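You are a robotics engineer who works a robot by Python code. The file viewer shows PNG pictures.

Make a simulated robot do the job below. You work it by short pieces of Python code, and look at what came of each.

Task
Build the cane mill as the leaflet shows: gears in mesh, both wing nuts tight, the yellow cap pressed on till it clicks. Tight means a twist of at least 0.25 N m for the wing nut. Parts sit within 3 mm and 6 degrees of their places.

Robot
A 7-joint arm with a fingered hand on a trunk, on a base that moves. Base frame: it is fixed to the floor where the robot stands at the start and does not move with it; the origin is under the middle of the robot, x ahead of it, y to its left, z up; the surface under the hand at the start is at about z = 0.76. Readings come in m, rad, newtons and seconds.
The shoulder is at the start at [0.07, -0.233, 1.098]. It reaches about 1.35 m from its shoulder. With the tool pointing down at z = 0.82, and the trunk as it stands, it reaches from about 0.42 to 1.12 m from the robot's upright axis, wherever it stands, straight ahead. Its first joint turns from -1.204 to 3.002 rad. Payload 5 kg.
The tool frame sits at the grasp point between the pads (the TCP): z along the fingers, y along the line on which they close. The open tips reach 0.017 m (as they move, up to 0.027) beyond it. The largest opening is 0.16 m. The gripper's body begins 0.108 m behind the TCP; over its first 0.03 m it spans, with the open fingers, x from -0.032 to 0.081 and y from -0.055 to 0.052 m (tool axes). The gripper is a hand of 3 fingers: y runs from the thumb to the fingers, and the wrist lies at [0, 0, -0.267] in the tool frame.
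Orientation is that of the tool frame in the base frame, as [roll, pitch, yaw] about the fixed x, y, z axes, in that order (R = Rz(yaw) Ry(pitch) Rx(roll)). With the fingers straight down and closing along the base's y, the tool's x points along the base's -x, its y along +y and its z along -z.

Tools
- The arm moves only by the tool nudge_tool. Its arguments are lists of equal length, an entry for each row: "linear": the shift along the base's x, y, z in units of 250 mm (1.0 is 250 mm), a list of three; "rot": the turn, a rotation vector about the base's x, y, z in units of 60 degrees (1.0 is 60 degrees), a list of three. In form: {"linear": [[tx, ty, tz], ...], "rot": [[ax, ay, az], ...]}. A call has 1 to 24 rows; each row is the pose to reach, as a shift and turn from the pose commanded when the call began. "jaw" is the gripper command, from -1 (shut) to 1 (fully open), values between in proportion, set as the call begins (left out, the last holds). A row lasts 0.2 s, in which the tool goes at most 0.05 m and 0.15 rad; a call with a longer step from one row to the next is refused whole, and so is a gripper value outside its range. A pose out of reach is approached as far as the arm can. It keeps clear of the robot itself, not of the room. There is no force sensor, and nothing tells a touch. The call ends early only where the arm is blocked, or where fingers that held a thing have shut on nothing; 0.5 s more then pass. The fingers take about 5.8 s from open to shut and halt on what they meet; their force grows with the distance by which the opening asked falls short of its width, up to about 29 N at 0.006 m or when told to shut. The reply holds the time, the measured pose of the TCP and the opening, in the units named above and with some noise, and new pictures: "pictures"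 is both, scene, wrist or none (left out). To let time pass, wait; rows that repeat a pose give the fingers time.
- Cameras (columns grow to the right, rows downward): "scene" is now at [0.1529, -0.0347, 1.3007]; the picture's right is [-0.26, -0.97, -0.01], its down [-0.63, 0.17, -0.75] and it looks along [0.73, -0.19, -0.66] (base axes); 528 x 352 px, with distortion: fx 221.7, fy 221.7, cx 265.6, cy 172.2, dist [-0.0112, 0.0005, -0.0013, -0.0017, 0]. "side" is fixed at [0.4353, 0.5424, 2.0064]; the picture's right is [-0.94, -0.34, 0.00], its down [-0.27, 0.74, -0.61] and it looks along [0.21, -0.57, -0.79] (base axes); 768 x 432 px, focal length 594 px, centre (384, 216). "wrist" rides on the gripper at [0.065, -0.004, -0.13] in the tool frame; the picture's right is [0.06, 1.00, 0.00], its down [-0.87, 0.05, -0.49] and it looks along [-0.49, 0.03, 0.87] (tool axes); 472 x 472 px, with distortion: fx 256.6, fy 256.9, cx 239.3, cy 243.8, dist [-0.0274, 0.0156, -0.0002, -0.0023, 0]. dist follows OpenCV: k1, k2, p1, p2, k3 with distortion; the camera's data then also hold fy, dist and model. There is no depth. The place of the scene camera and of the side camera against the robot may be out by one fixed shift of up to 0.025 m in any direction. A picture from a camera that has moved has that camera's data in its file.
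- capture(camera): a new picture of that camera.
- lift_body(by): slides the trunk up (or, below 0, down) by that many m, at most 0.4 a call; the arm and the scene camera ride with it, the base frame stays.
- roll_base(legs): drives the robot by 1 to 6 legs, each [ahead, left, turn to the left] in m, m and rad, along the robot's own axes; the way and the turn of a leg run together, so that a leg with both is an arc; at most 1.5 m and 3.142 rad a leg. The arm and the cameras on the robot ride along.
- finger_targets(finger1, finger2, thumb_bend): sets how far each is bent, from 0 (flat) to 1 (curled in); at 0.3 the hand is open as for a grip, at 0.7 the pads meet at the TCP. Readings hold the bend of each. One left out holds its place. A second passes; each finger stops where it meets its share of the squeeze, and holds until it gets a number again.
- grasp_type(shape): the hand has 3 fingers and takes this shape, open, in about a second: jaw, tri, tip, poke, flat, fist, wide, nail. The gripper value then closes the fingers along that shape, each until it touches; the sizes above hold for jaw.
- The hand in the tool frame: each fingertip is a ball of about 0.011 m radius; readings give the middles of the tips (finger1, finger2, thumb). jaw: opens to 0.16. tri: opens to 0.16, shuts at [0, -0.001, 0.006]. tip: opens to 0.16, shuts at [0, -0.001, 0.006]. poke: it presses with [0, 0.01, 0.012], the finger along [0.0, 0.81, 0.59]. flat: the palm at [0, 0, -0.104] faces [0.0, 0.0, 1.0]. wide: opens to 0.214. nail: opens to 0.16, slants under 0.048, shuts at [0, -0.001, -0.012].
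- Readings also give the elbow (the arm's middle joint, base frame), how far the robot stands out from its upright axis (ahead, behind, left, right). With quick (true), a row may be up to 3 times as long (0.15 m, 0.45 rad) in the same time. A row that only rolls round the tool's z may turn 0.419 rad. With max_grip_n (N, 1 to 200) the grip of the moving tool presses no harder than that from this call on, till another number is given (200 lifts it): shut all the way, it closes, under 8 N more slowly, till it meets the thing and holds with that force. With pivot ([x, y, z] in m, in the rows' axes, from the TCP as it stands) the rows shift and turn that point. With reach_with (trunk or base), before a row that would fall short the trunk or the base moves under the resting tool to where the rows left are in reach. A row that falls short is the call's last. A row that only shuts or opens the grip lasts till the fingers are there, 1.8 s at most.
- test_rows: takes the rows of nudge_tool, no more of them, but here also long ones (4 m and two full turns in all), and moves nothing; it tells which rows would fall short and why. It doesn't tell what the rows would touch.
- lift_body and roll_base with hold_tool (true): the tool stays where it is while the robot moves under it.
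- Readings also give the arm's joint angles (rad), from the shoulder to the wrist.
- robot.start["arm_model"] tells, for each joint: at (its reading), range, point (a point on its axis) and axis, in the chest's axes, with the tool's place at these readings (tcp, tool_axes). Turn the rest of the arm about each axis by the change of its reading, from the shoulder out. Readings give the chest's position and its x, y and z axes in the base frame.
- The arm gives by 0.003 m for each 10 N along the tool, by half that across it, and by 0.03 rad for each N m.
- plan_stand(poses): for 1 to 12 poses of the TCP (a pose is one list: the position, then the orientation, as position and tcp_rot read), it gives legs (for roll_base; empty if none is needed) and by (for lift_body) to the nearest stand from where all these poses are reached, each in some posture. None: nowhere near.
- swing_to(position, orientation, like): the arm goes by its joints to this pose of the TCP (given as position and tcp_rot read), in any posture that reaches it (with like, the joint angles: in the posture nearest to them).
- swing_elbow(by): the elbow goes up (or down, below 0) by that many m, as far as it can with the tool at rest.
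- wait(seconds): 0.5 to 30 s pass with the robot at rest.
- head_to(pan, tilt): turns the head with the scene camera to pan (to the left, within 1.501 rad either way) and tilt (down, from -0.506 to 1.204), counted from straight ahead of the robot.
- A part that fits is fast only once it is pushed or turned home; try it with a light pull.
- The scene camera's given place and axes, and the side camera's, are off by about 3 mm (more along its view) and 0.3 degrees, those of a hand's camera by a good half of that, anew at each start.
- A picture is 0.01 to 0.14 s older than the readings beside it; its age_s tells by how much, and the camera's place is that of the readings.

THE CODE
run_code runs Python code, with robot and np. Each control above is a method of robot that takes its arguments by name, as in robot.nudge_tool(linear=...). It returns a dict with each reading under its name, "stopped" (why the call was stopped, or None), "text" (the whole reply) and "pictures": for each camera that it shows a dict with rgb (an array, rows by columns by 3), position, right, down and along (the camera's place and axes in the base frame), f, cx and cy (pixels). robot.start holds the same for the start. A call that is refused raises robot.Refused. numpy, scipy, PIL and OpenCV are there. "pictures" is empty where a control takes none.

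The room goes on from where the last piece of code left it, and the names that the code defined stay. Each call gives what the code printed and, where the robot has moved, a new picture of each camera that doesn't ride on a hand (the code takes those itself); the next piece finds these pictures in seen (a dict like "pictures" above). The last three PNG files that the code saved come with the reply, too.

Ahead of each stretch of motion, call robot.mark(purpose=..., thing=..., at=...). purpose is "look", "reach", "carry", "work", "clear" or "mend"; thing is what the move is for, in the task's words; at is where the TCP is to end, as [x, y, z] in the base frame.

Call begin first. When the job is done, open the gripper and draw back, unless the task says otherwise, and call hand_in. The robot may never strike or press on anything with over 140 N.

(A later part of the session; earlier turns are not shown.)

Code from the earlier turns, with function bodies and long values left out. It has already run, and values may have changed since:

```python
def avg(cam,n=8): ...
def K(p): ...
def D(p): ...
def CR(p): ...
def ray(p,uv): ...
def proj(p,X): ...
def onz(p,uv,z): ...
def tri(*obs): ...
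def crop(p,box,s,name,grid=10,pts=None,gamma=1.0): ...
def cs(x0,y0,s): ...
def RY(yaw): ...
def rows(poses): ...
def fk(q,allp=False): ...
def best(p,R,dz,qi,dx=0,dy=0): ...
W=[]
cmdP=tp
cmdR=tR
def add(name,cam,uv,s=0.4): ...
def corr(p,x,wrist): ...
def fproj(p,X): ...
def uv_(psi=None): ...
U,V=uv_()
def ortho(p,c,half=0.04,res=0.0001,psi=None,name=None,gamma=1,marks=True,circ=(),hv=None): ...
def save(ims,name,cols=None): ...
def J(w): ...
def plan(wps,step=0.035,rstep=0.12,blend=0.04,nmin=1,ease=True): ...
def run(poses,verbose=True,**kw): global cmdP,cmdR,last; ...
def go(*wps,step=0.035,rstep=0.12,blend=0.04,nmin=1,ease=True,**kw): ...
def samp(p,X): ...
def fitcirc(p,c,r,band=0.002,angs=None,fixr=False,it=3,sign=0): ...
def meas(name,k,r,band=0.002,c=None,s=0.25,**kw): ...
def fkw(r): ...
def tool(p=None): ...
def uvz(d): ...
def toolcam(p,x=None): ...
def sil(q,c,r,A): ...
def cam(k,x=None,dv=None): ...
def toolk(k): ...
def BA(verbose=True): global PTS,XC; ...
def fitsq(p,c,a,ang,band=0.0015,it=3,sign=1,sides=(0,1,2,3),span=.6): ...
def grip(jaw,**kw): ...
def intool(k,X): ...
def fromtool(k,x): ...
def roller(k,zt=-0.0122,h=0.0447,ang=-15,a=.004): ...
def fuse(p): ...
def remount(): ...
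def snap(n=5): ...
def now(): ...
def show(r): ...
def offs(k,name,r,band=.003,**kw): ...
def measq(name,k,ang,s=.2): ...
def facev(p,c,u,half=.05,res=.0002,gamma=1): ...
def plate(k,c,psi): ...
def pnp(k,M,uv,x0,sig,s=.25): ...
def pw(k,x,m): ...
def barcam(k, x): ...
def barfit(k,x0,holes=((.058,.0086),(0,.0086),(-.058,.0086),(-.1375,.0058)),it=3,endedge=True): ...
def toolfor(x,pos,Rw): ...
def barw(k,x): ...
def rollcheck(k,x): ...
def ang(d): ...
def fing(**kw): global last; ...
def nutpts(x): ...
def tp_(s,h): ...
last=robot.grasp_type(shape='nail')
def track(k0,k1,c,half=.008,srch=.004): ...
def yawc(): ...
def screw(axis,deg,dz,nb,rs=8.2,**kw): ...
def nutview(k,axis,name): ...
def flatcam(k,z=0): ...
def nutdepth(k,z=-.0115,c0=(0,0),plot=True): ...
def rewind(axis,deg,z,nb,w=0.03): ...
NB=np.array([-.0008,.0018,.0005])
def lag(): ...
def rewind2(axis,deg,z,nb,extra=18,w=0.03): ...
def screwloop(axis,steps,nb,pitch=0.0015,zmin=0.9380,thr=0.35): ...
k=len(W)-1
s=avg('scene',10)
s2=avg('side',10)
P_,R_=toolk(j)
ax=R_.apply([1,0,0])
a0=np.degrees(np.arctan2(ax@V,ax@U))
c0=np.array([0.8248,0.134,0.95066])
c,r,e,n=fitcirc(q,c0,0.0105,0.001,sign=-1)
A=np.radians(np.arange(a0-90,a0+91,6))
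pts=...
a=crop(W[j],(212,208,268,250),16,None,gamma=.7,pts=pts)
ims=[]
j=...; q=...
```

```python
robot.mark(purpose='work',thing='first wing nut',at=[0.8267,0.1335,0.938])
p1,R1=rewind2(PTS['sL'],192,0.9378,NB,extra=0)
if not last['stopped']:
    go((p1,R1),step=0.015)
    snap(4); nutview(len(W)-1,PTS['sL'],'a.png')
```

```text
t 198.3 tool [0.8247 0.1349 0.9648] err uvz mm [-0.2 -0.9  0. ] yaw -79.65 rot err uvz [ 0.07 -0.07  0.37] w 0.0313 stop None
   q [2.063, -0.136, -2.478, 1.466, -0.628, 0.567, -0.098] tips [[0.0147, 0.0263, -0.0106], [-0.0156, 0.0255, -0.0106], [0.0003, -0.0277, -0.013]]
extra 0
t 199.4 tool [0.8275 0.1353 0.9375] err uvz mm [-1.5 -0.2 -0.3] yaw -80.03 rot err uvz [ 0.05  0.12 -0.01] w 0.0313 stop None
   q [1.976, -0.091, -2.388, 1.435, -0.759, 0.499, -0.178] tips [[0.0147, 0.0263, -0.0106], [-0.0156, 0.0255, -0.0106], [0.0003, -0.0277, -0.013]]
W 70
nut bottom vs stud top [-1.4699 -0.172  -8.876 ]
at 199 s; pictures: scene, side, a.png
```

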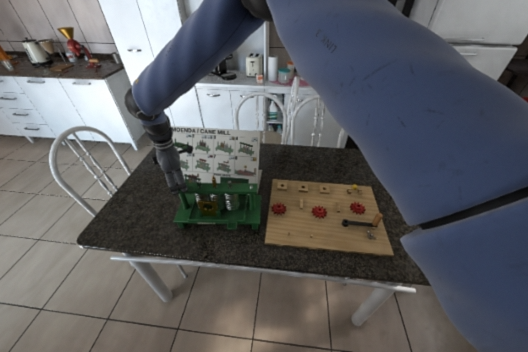

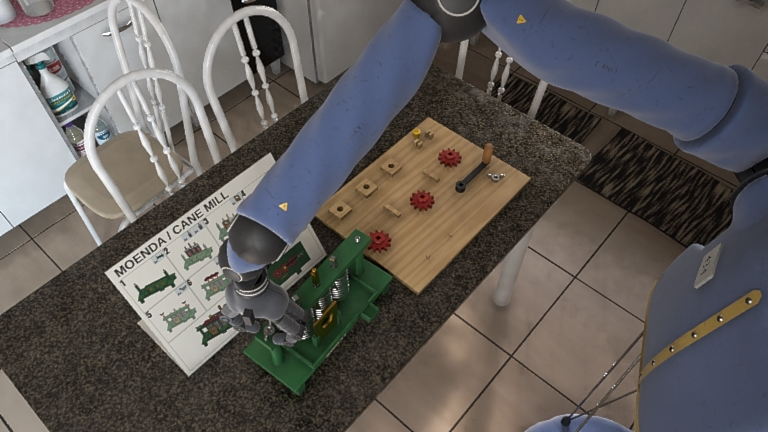

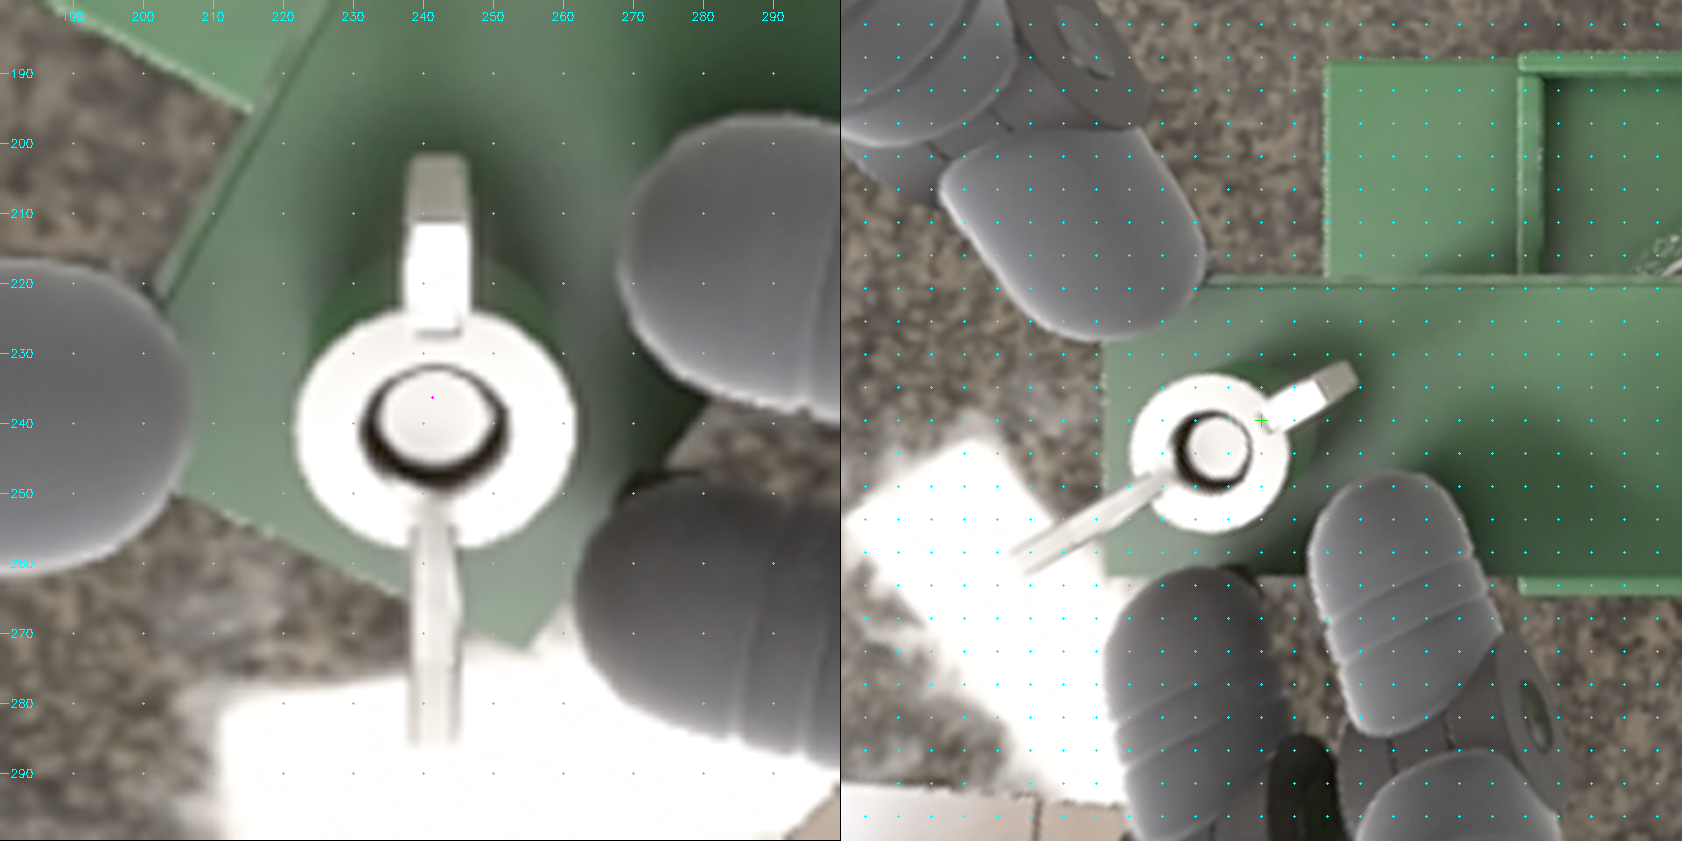

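```python
grip(-1,max_grip_n=24)
ims=screwloop(PTS['sL'],[41,32,32,32,32,32],NB,pitch=0.0015,zmin=0.9372)
save(ims,'a.png',4)
```

```text
t 201.1 tool [0.8273 0.1339 0.937 ] err uvz mm [-0.1  0.  -0.8] yaw -79.96 rot err uvz [0.06 0.12 0.06] w 0.0086 stop None
   q [1.976, -0.093, -2.389, 1.433, -0.757, 0.499, -0.178] tips [[0.0159, 0.0133, -0.0116], [-0.0145, 0.0143, -0.0118], [-0.0001, -0.0166, -0.0138]]
t 202.5 yaw -121 lag -0.13 err [-0.6 -0.4 -0.5] tips [ 11.2  14.1 -16.6] q7 0.38 z 0.9372 None
t 203.6 yaw -153 lag 0.03 err [ 0.7 -0.1 -0.4] tips [ 12.2  14.1 -16.6] q7 0.888 z 0.9372 None
t 204.7 yaw 175 lag 0.02 err [0.7 0.9 0.4] tips [ 10.9  14.6 -16.6] q7 1.408 z 0.9381 None
t 205.8 yaw 143 lag -0.13 err [ 0.6 -1.  -1.1] tips [ 10.9  13.6 -16.6] q7 1.958 z 0.9359 None
t 206.9 yaw 111 lag 0.11 err [ 0.3 -0.3 -0.1] tips [ 10.9  13.6 -16.6] q7 2.503 z 0.9363 None
t 207.8 yaw 88 lag -0.15 err [ 0.6 -0.3 -0.2] tips [ 10.9  13.6 -16.6] q7 2.904 z 0.9369 None
at 208 s; pictures: scene, side, a.png
```

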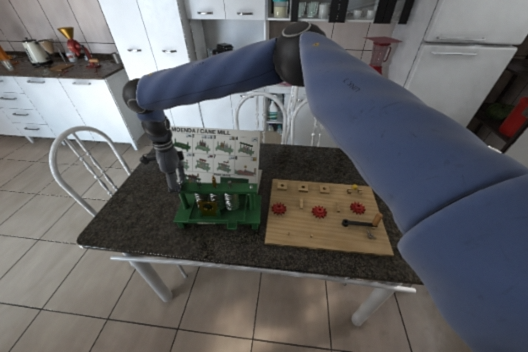

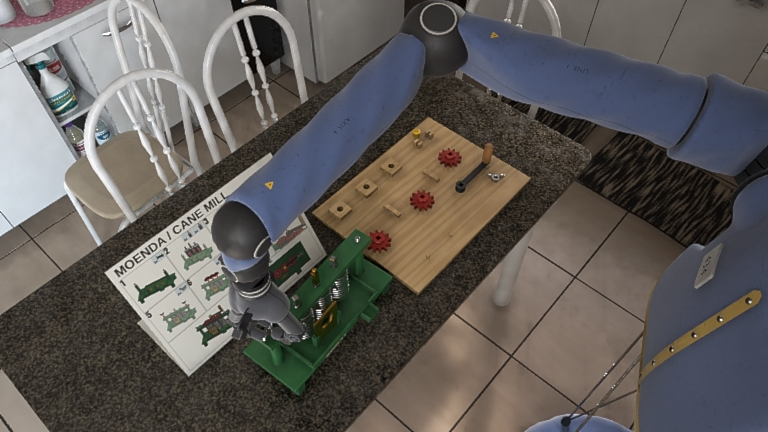

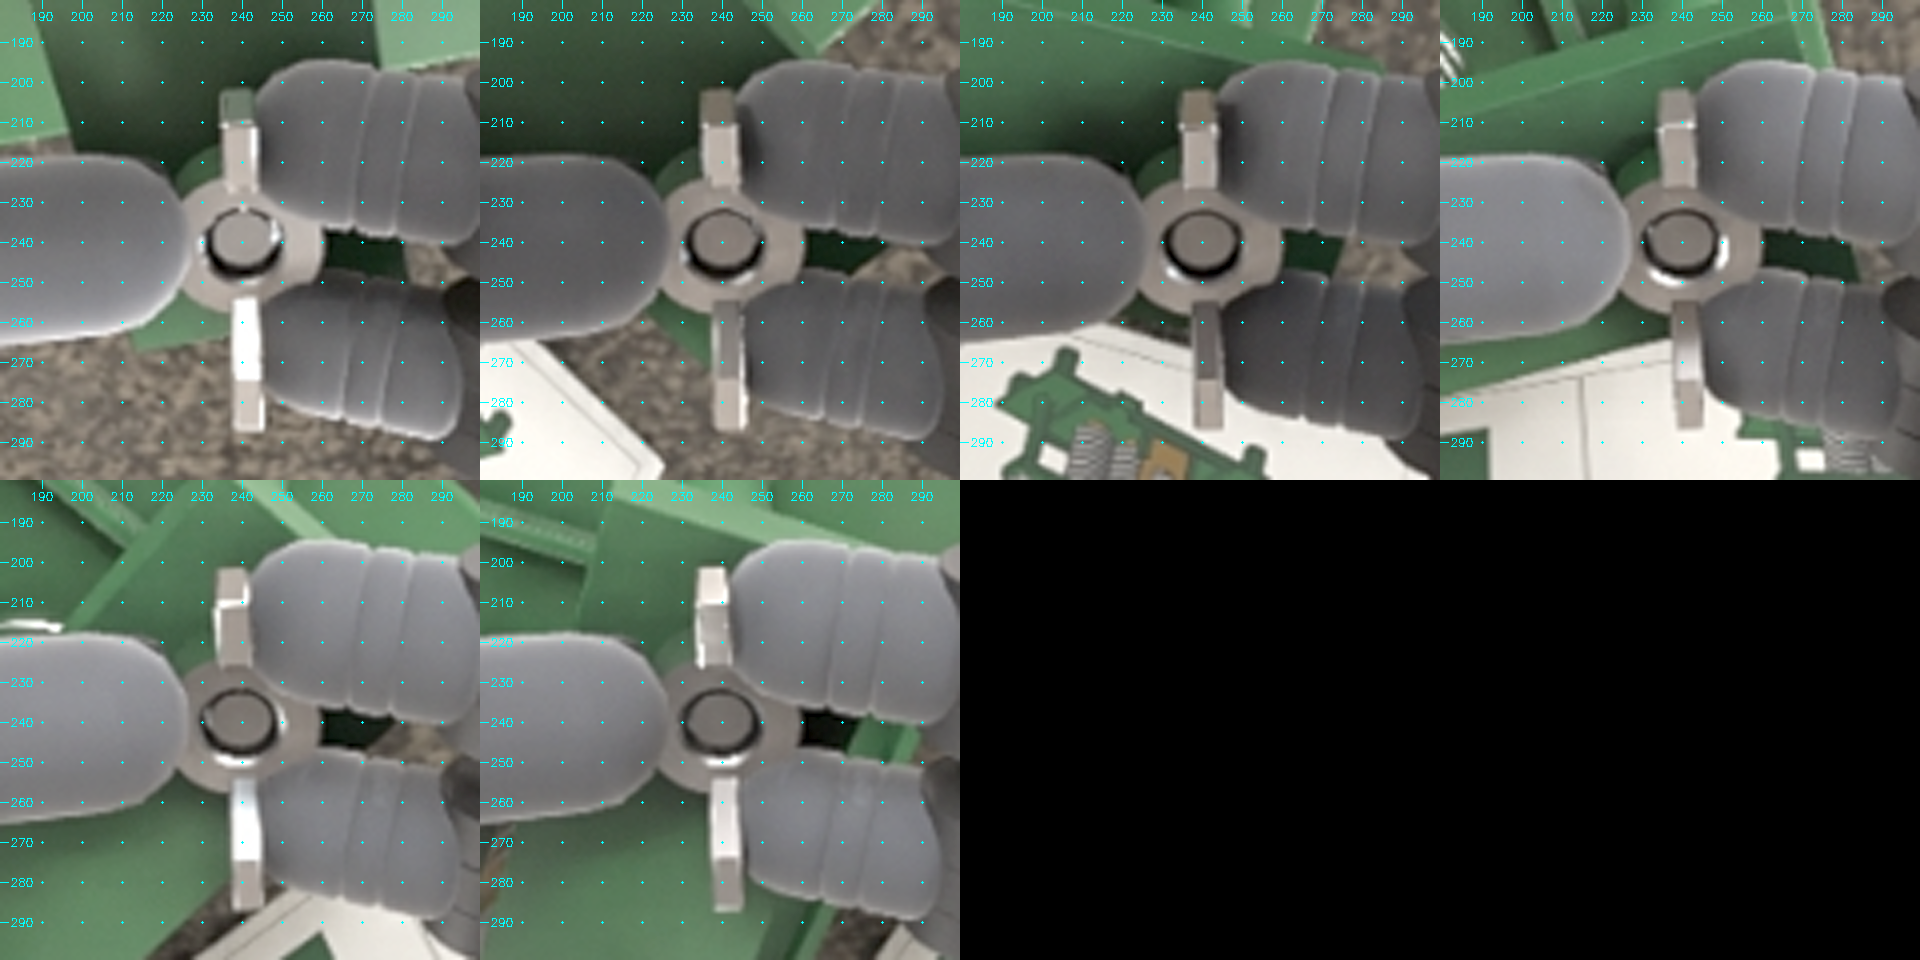

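```python
def hubdepth(j,axis):
    q=cam(j); P_,R_=toolk(j); ax=R_.apply([1,0,0]); a0=np.degrees(np.arctan2(ax@V,ax@U))
    far=np.arange(a0+180-95,a0+180+96,5)
    best=None
    for du in (-1,0,1):
        for dv in (-1,0,1):
            c,r,e,n=fitcirc(q,np.array(axis)+U*du*7e-4+V*dv*7e-4,0.004,0.0008,angs=far,fixr=True,sign=-1)
            if n>33 and (best is None or e<best[1]): best=(c,e)
    c=best[0]; out=[]
    for dz in (0,0.004):
        c2,r2,e2,n2=fitcirc(q,onz(q,fproj(q,[c+[0,0,.0015]])[0],axis[2]+dz),0.0053,0.0009,sign=1,it=5)
        out.append((c2-c)@ax)
    return c,best[1],r2,e2,-out[0]*4/(out[1]-out[0])
snap(6); print(hubdepth(len(W)-1,PTS['sL']))
robot.mark(purpose='work',thing='first wing nut',at=[0.8241,0.1352,0.9375])
p1,R1=rewind2(PTS['sL'],335,0.9375,NB)
if not last['stopped']:
    mid=p1.copy(); mid[2]=0.959
    go((mid,R1),(p1,None),step=0.015,rstep=0.14,blend=0.008)
    snap(4); nutview(len(W)-1,PTS['sL'],'a.png')
```

```text
W 71
(array([0.8246, 0.1334, 0.9459]), np.float64(0.13432616106121964), np.float64(0.005220581760611879), np.float64(0.08784073593503085), np.float64(1.0323849685379232))
t 213.7 tool [0.8246 0.1351 0.9651] err uvz mm [0.2 0.8 0.6] yaw 63.27 rot err uvz [-0.09 -0.03  0.04] w 0.0303 stop None
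   q [2.105, -0.183, -2.564, 1.478, -0.499, 0.602, -2.513] tips [[0.015, 0.0254, -0.0115], [-0.0159, 0.0262, -0.0112], [-0.0001, -0.0271, -0.0132]]
extra 17.99622705006573
t 215.5 tool [0.8232 0.136  0.9374] err uvz mm [-0.5 -0.7 -0.1] yaw 81.11 rot err uvz [-0.09  0.22 -0.12] w 0.0303 stop None
   q [2.028, -0.141, -2.491, 1.457, -0.613, 0.543, -2.897] tips [[0.015, 0.0254, -0.0115], [-0.0159, 0.0262, -0.0112], [-0.0001, -0.0271, -0.0132]]
W 72
nut bottom vs stud top [-0.4758 -0.6941 -8.9753]
at 216 s; pictures: scene, side, a.png
```

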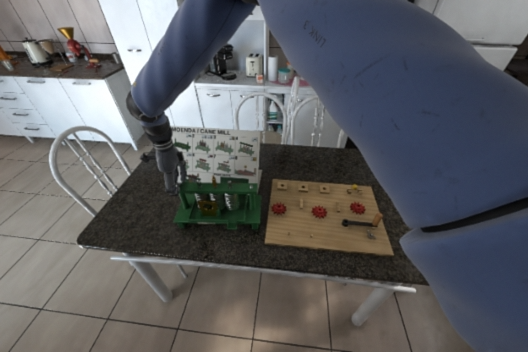

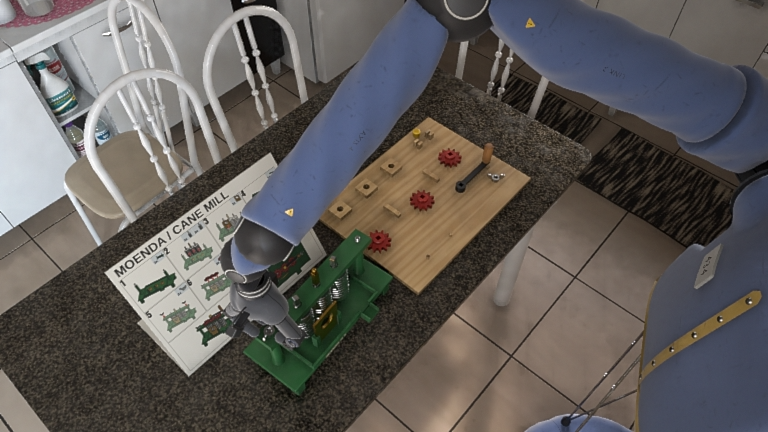

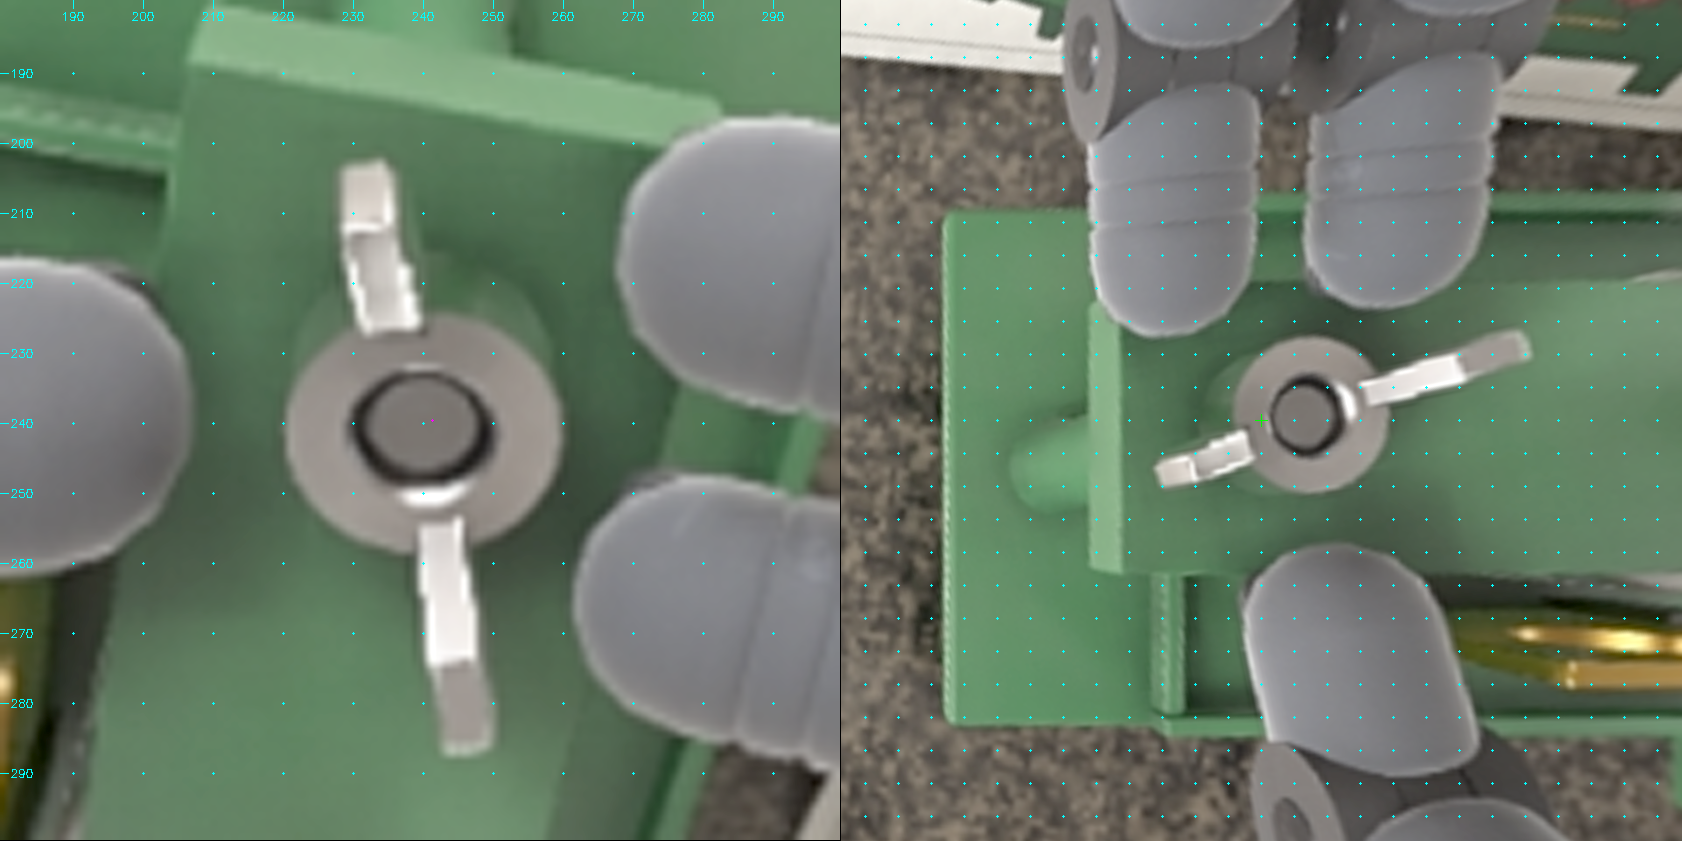

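```python
grip(-1,max_grip_n=24)
ims=screwloop(PTS['sL'],[41]*9,NB,pitch=0.0015,zmin=0.9372)
save(ims,'a.png',4)
```

```text
t 217.4 tool [0.8236 0.1369 0.937 ] err uvz mm [-1.4 -0.5 -0.5] yaw 81.09 rot err uvz [-0.06  0.07 -0.14] w 0.0075 stop None
   q [2.03, -0.143, -2.491, 1.457, -0.613, 0.543, -2.899] tips [[0.0145, 0.0087, -0.0124], [-0.0147, 0.017, -0.0115], [-0.0003, -0.0156, -0.014]]
t 218.9 yaw 40 lag -0.16 err [-0.7 -0.9  0.3] tips [  8.7  16.1 -15.5] q7 -2.367 z 0.9374 None
t 220.4 yaw -1 lag -0.19 err [-0.1  0.8  0.2] tips [  8.5  14.6 -15.5] q7 -1.735 z 0.9373 None
t 221.9 yaw -42 lag -0.09 err [-0.1  0.8 -0.4] tips [  8.5  14.6 -15.5] q7 -1.087 z 0.9365 None
t 223.3 yaw -83 lag -0.18 err [ 0.6  0.3 -0.2] tips [  8.6  14.6 -15.5] q7 -0.389 z 0.9367 None
t 224.6 yaw -124 lag 0.05 err [ 1.2 -0.1 -0.2] tips [  8.6  14.6 -15.5] q7 0.328 z 0.9372 None
t 226.0 yaw -165 lag -0.17 err [ 1.7 -0.8 -0. ] tips [  8.6  14.6 -15.5] q7 1.052 z 0.936 None
t 227.4 yaw 154 lag 0.40 err [ 0.5 -1.4 -0.5] tips [  6.9  16.4 -15.5] q7 1.77 z 0.937 None
RESISTANCE
at 227 s; pictures: scene, side, a.png
```

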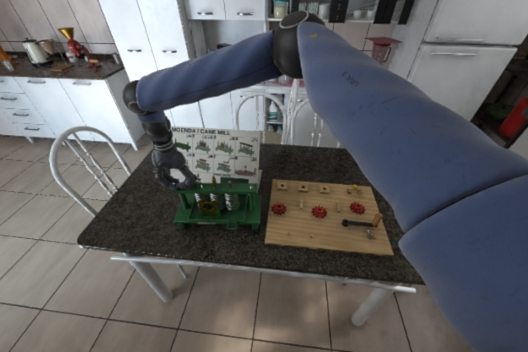

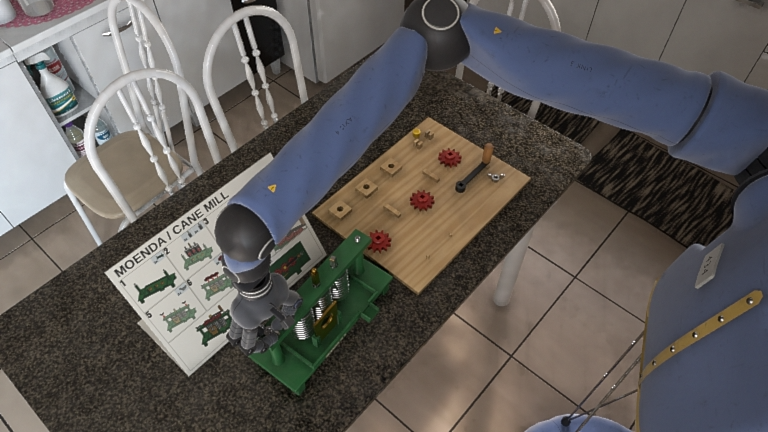

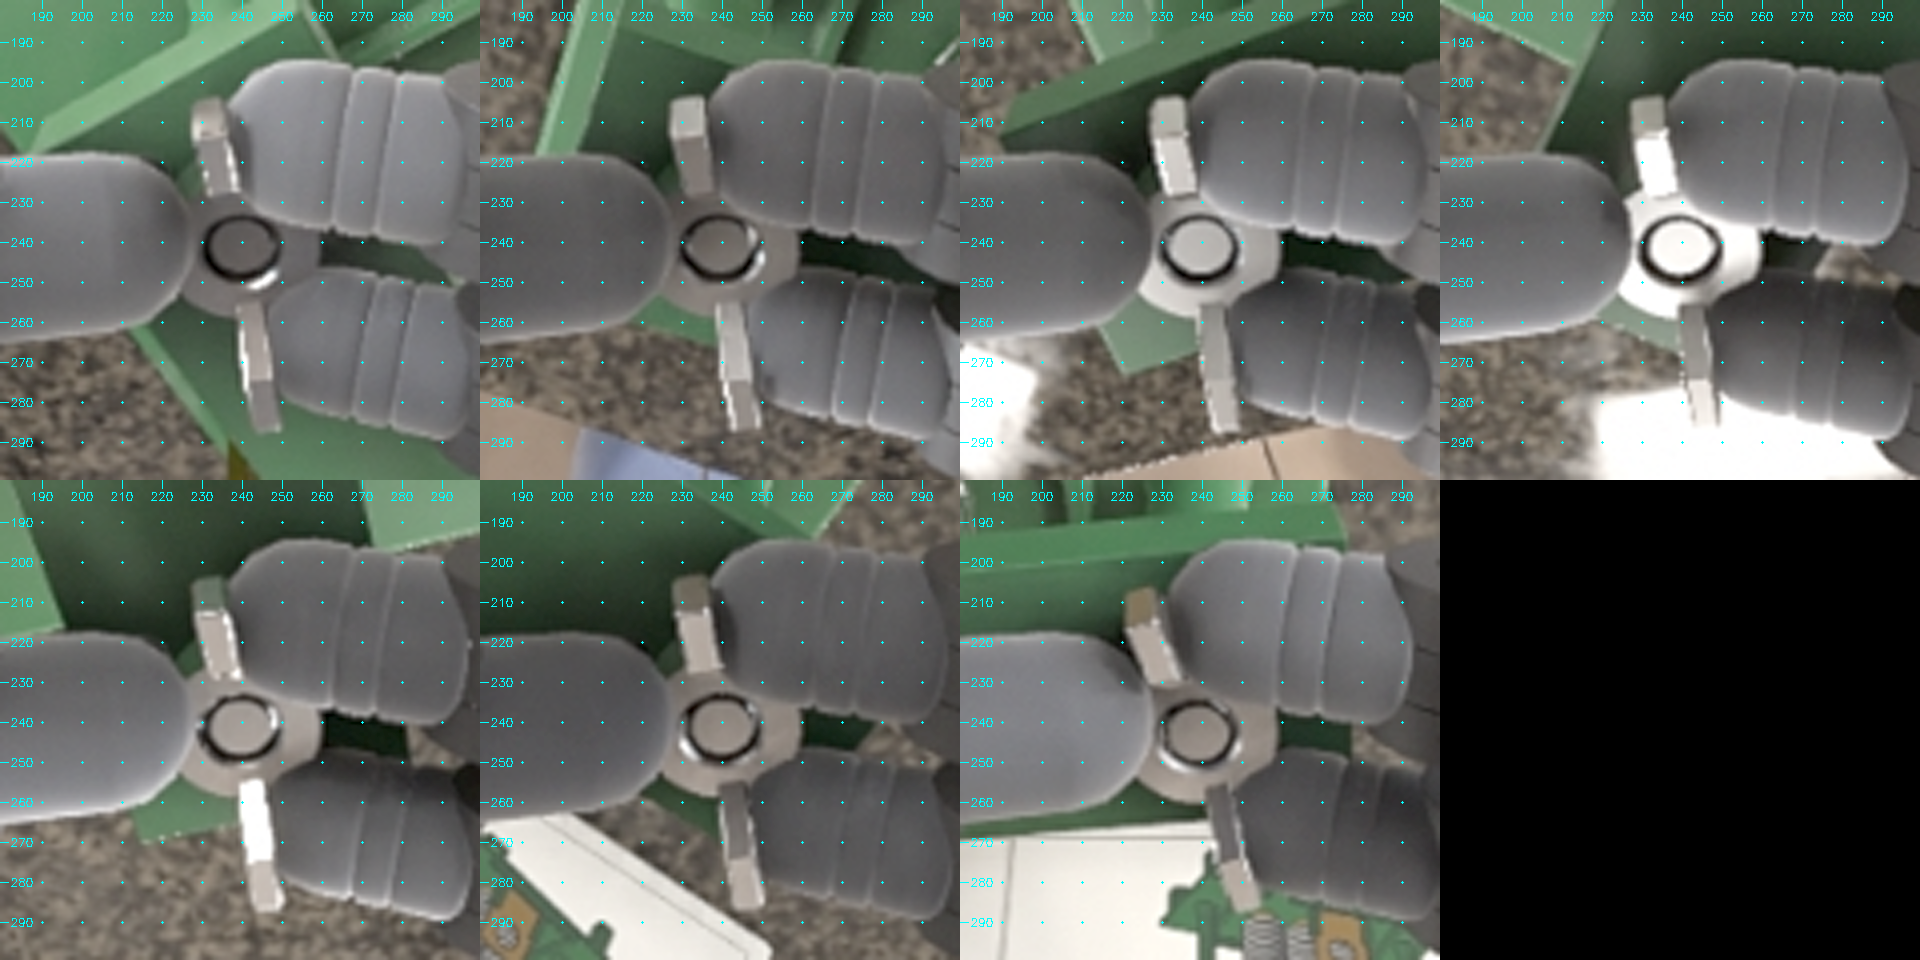

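```python
r=robot.capture(camera='wrist'); print(r.keys(), r['text'][:300])
snap(6); k=len(W)-1
print(np.degrees((toolk(k)[1]*cmdR.inv()).as_rotvec()))
def wingview(k,axis): return ortho(cam(k),[axis[0],axis[1],.9459],.04,.0001,gamma=.7)
save([wingview(k,PTS['sL'])],'a.png')
```

```text
dict_keys(['stopped', 'text', 'taken', 'pictures']) taken
W 73
[-0.0292 -0.179   0.3979]
at 227 s; pictures: a.png
```

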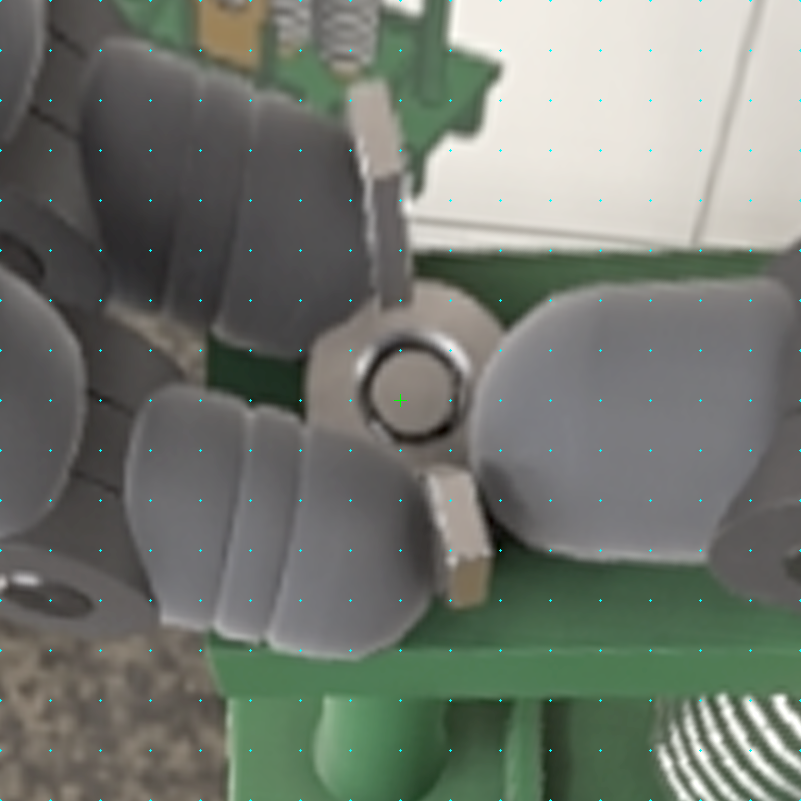

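```python
def tighten(axis,nb,n=3,d=8,goal=0.8):
    ims=[]
    for i in range(n):
        screw(axis,d,0,nb,rs=4.2,verbose=False,max_grip_n=200)
        l,e=lag(); tp=np.array(last['fingertips'])*1e3
        print('t',last['t'],'yaw %.0f'%yawc(),'lag %.2f'%l,'err',e.round(1),'tips',tp.tolist(),'q',last['joint angles'],last['stopped'])
        snap(3); ims.append(ortho(cam(-1),[axis[0],axis[1],.9459],.04,.000125,gamma=.7))
        if l>goal or last['stopped']: break
    return ims
save(tighten(PTS['sL'],NB,n=2),'a.png',3)
```

```text
t 228.2 yaw 146 lag 0.78 err [-0.  -1.8 -0.7] tips [[15.299999999999999, 5.0, -12.7], [-14.9, 16.400000000000002, -10.9], [-0.7, -15.5, -13.4]] q [1.731, 0.056, -1.951, 1.363, -1.237, 0.23, 1.89] None
W 74
t 229.0 yaw 138 lag 1.08 err [-1.2 -1.8 -0.3] tips [[15.299999999999999, 5.0, -12.7], [-15.299999999999999, 18.9, -11.0], [-0.7, -15.5, -13.4]] q [1.737, 0.054, -1.957, 1.365, -1.234, 0.232, 2.03] None
W 75
at 229 s; pictures: scene, side, a.png
```

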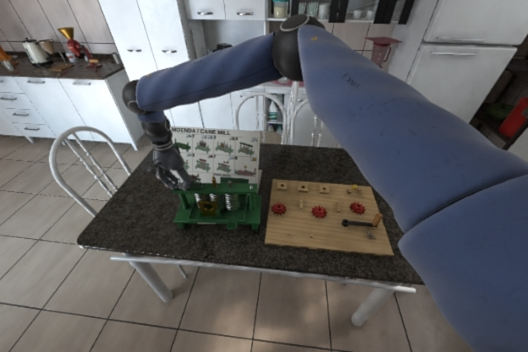

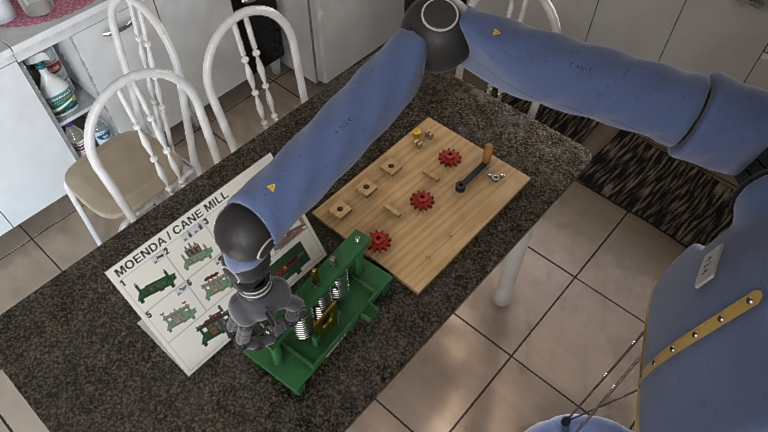

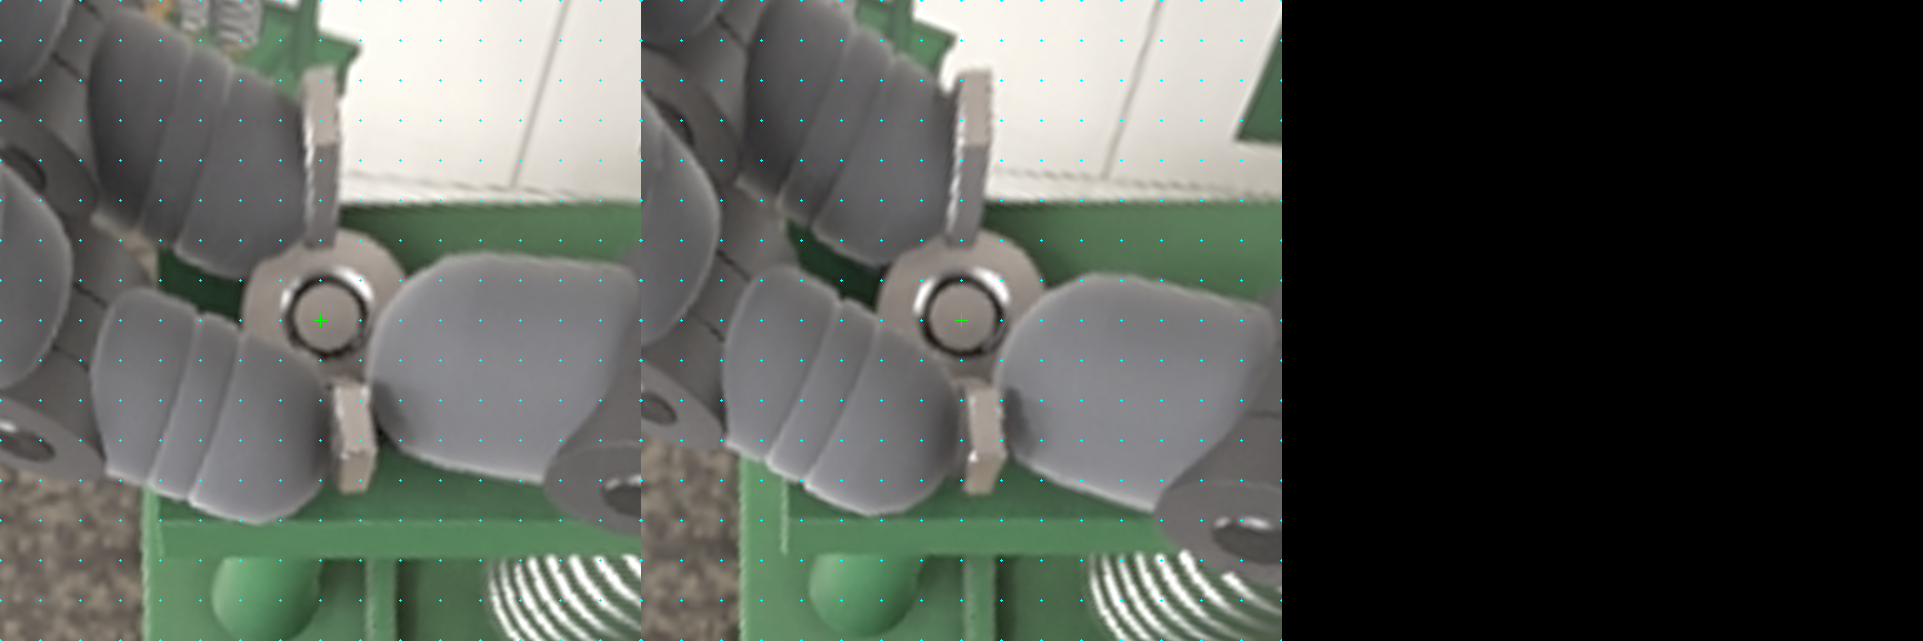

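```python
save(tighten(PTS['sL'],NB,n=1,d=7),'a.png',3)
```

```text
t 229.9 yaw 131 lag 1.07 err [-0.8 -3.1  0.9] tips [[15.5, 4.1000000000000005, -13.100000000000001], [-15.299999999999999, 18.9, -9.6], [-0.7, -15.5, -13.4]] q [1.723, 0.056, -1.934, 1.36, -1.257, 0.218, 2.142] None
W 76
at 230 s; pictures: scene, side, a.png
```

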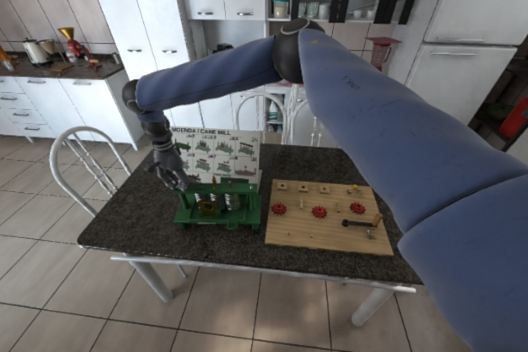

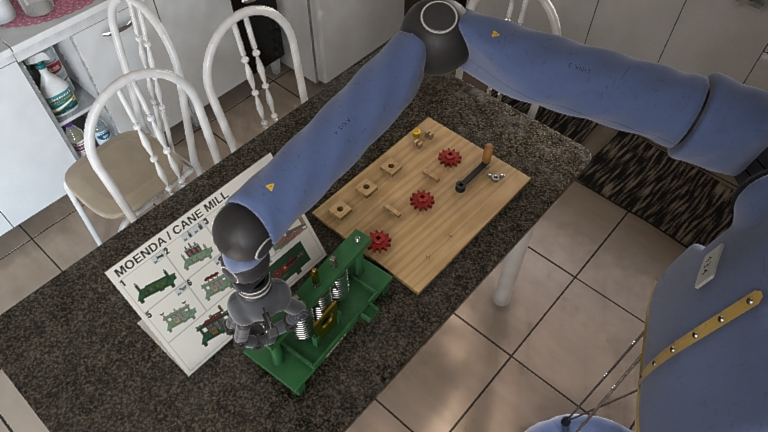

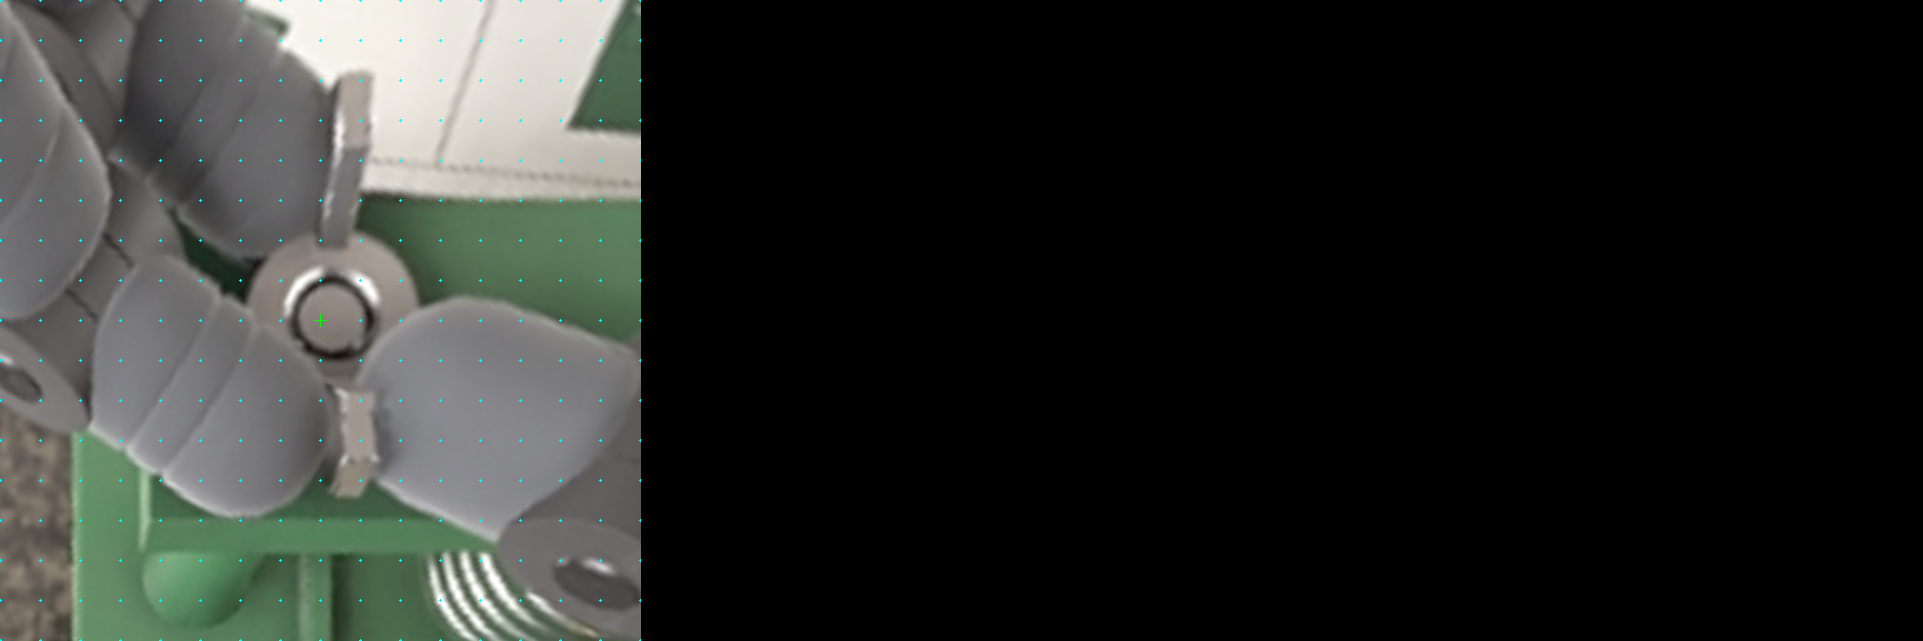

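```python
robot.mark(purpose='clear',thing='first wing nut',at=[0.824,0.134,0.975])
grip(J(0.034))
n2=np.array([0.519,-0.549,0.7813]); Rn=RY(-180)
up=cmdP.copy(); up[2]=0.972
go((up,None),step=0.018)
snap(4); a=ortho(cam(-1),PTS['sL'],.05,.000125,gamma=.7)
robot.mark(purpose='reach',thing='second wing nut',at=[0.519,-0.552,0.7697])
wps=[((0.80,0.11,1.015),RY(135)),((0.68,-0.10,1.015),RY(152)),((0.522,-0.535,0.90),Rn),((0.519,-0.548,0.862),Rn)]
ps=plan(wps,step=0.045,blend=0.08); print(len(ps),robot.test_rows(**rows(ps[:24]))['text'].split('\n')[0])
run(ps,jaw=J(0.028))
snap(6); k=len(W)-1
save([a,crop(W[k],(110,60,370,320),3.1,None,gamma=.8,pts=fproj(cam(k),[n2]),grid=20)],'a.png')
```

```text
t 231.4 tool [0.8226 0.1345 0.937 ] err uvz mm [-0.5 -1.  -0.2] yaw 131.20 rot err uvz [ 0.08  0.06 -0.03] w 0.0366 stop None
   q [1.721, 0.061, -1.93, 1.361, -1.257, 0.211, 2.159] tips [[0.015, 0.0274, -0.0122], [-0.0147, 0.0285, -0.011], [-0.0009, -0.03, -0.0121]]
t 232.5 tool [0.8241 0.132  0.9724] err uvz mm [1.5 1.1 0.4] yaw 131.20 rot err uvz [ 0.05  0.04 -0.03] w 0.0363 stop None
   q [1.801, 0.054, -1.979, 1.388, -1.22, 0.29, 2.189] tips [[0.015, 0.0274, -0.0122], [-0.0156, 0.0285, -0.0114], [-0.0009, -0.03, -0.0121]]
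W 77
20 every row is in reach
t 237.6 tool [ 0.5176 -0.5462  0.8627] err uvz mm [-1.4 -1.8  0.7] yaw 179.87 rot err uvz [-0.12  0.06 -0.13] w 0.0262 stop None
   q [1.923, 1.4, -2.262, 2.11, -1.246, -0.127, 0.672] tips [[0.0151, 0.0233, -0.0114], [-0.0143, 0.0254, -0.012], [-0.0005, -0.0261, -0.0128]]
W 78
at 238 s; pictures: scene, side, a.png
```

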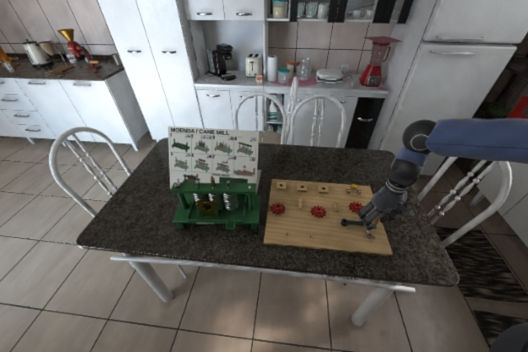

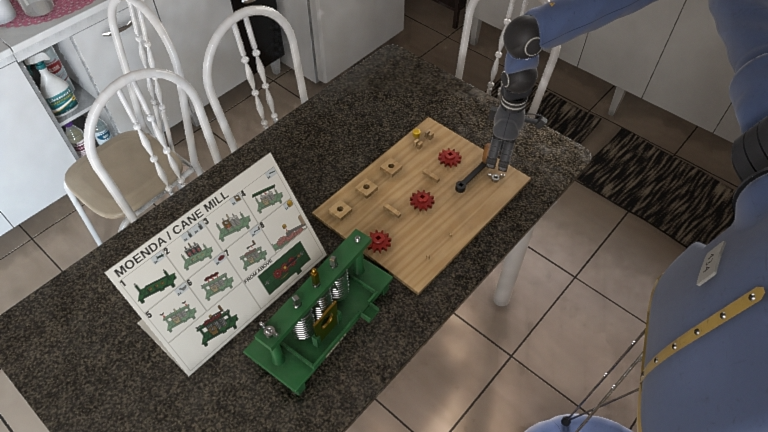

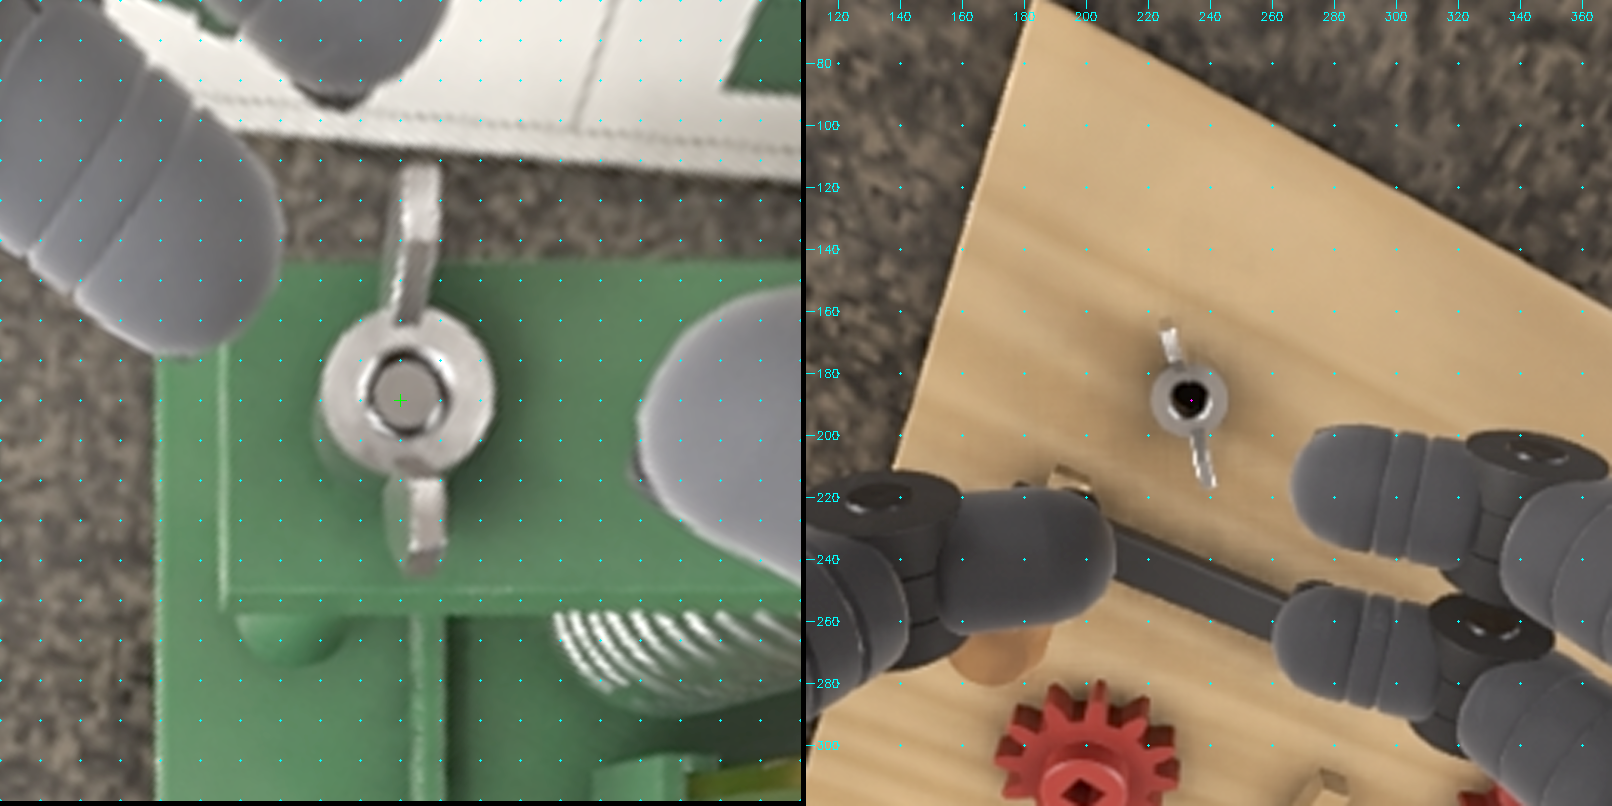

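```python
k=78;q=cam(k)
c,r,e,n=fitcirc(q,onz(q,(233.3,188.3),.7813),0.0105,0.0012); print(c,r,e,n)
w1=onz(q,(225.5,163),.792); w2=onz(q,(240,215.5),.792); print(w1,w2,np.degrees(np.arctan2(*(w2-w1)[[1,0]])))
for uv in [(171,281),(187.5,266),(156,268)]: print('handle',onz(q,uv,.85),intool(k,onz(q,uv,.85)))
P_,R_=toolk(k)
for z in (-0.015,-0.025,-0.035):
    print(z,[intool(k,onz(q,uv,P_[2]-z)).round(4) for uv in [(132,219),(130,275),(170,264)]])
H=np.array([0.5565,-0.591,0.85]); A=np.radians(np.arange(0,360,10))
save([crop(W[k],(0,100,472,400),4,None,gamma=.7,pts=fproj(q,H+0.012*np.c_[np.cos(A),np.sin(A),0*A]),grid=20)],'a.png')
s=avg('scene',6); s2=avg('side',6)
save([crop(s,(335,170,415,250),11,None,gamma=.7),crop(s2,(455,110,535,190),11,None,gamma=.7)],'b.png')
```

```text
[ 0.5192 -0.5496  0.7813] 0.010496699293104235 0.10021914399647308 72
[ 0.496  -0.5565  0.792 ] [ 0.5387 -0.5426  0.792 ] 17.944619979185774
handle [ 0.5661 -0.5895  0.85  ] [-0.0486 -0.0432  0.0125]
handle [ 0.5528 -0.5775  0.85  ] [-0.0352 -0.0313  0.0126]
handle [ 0.5557 -0.5988  0.85  ] [-0.0382 -0.0526  0.0125]
-0.015 [array([ 0.0103, -0.0521, -0.0151]), array([-0.024 , -0.0579, -0.0151]), array([-0.0152, -0.0353, -0.0151])]
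-0.025 [array([ 0.015 , -0.0479, -0.025 ]), array([-0.0163, -0.0532, -0.0251]), array([-0.0083, -0.0325, -0.0251])]
-0.035 [array([ 0.0197, -0.0436, -0.035 ]), array([-0.0086, -0.0485, -0.0351]), array([-0.0013, -0.0297, -0.035 ])]
at 238 s; pictures: a.png, b.png
```

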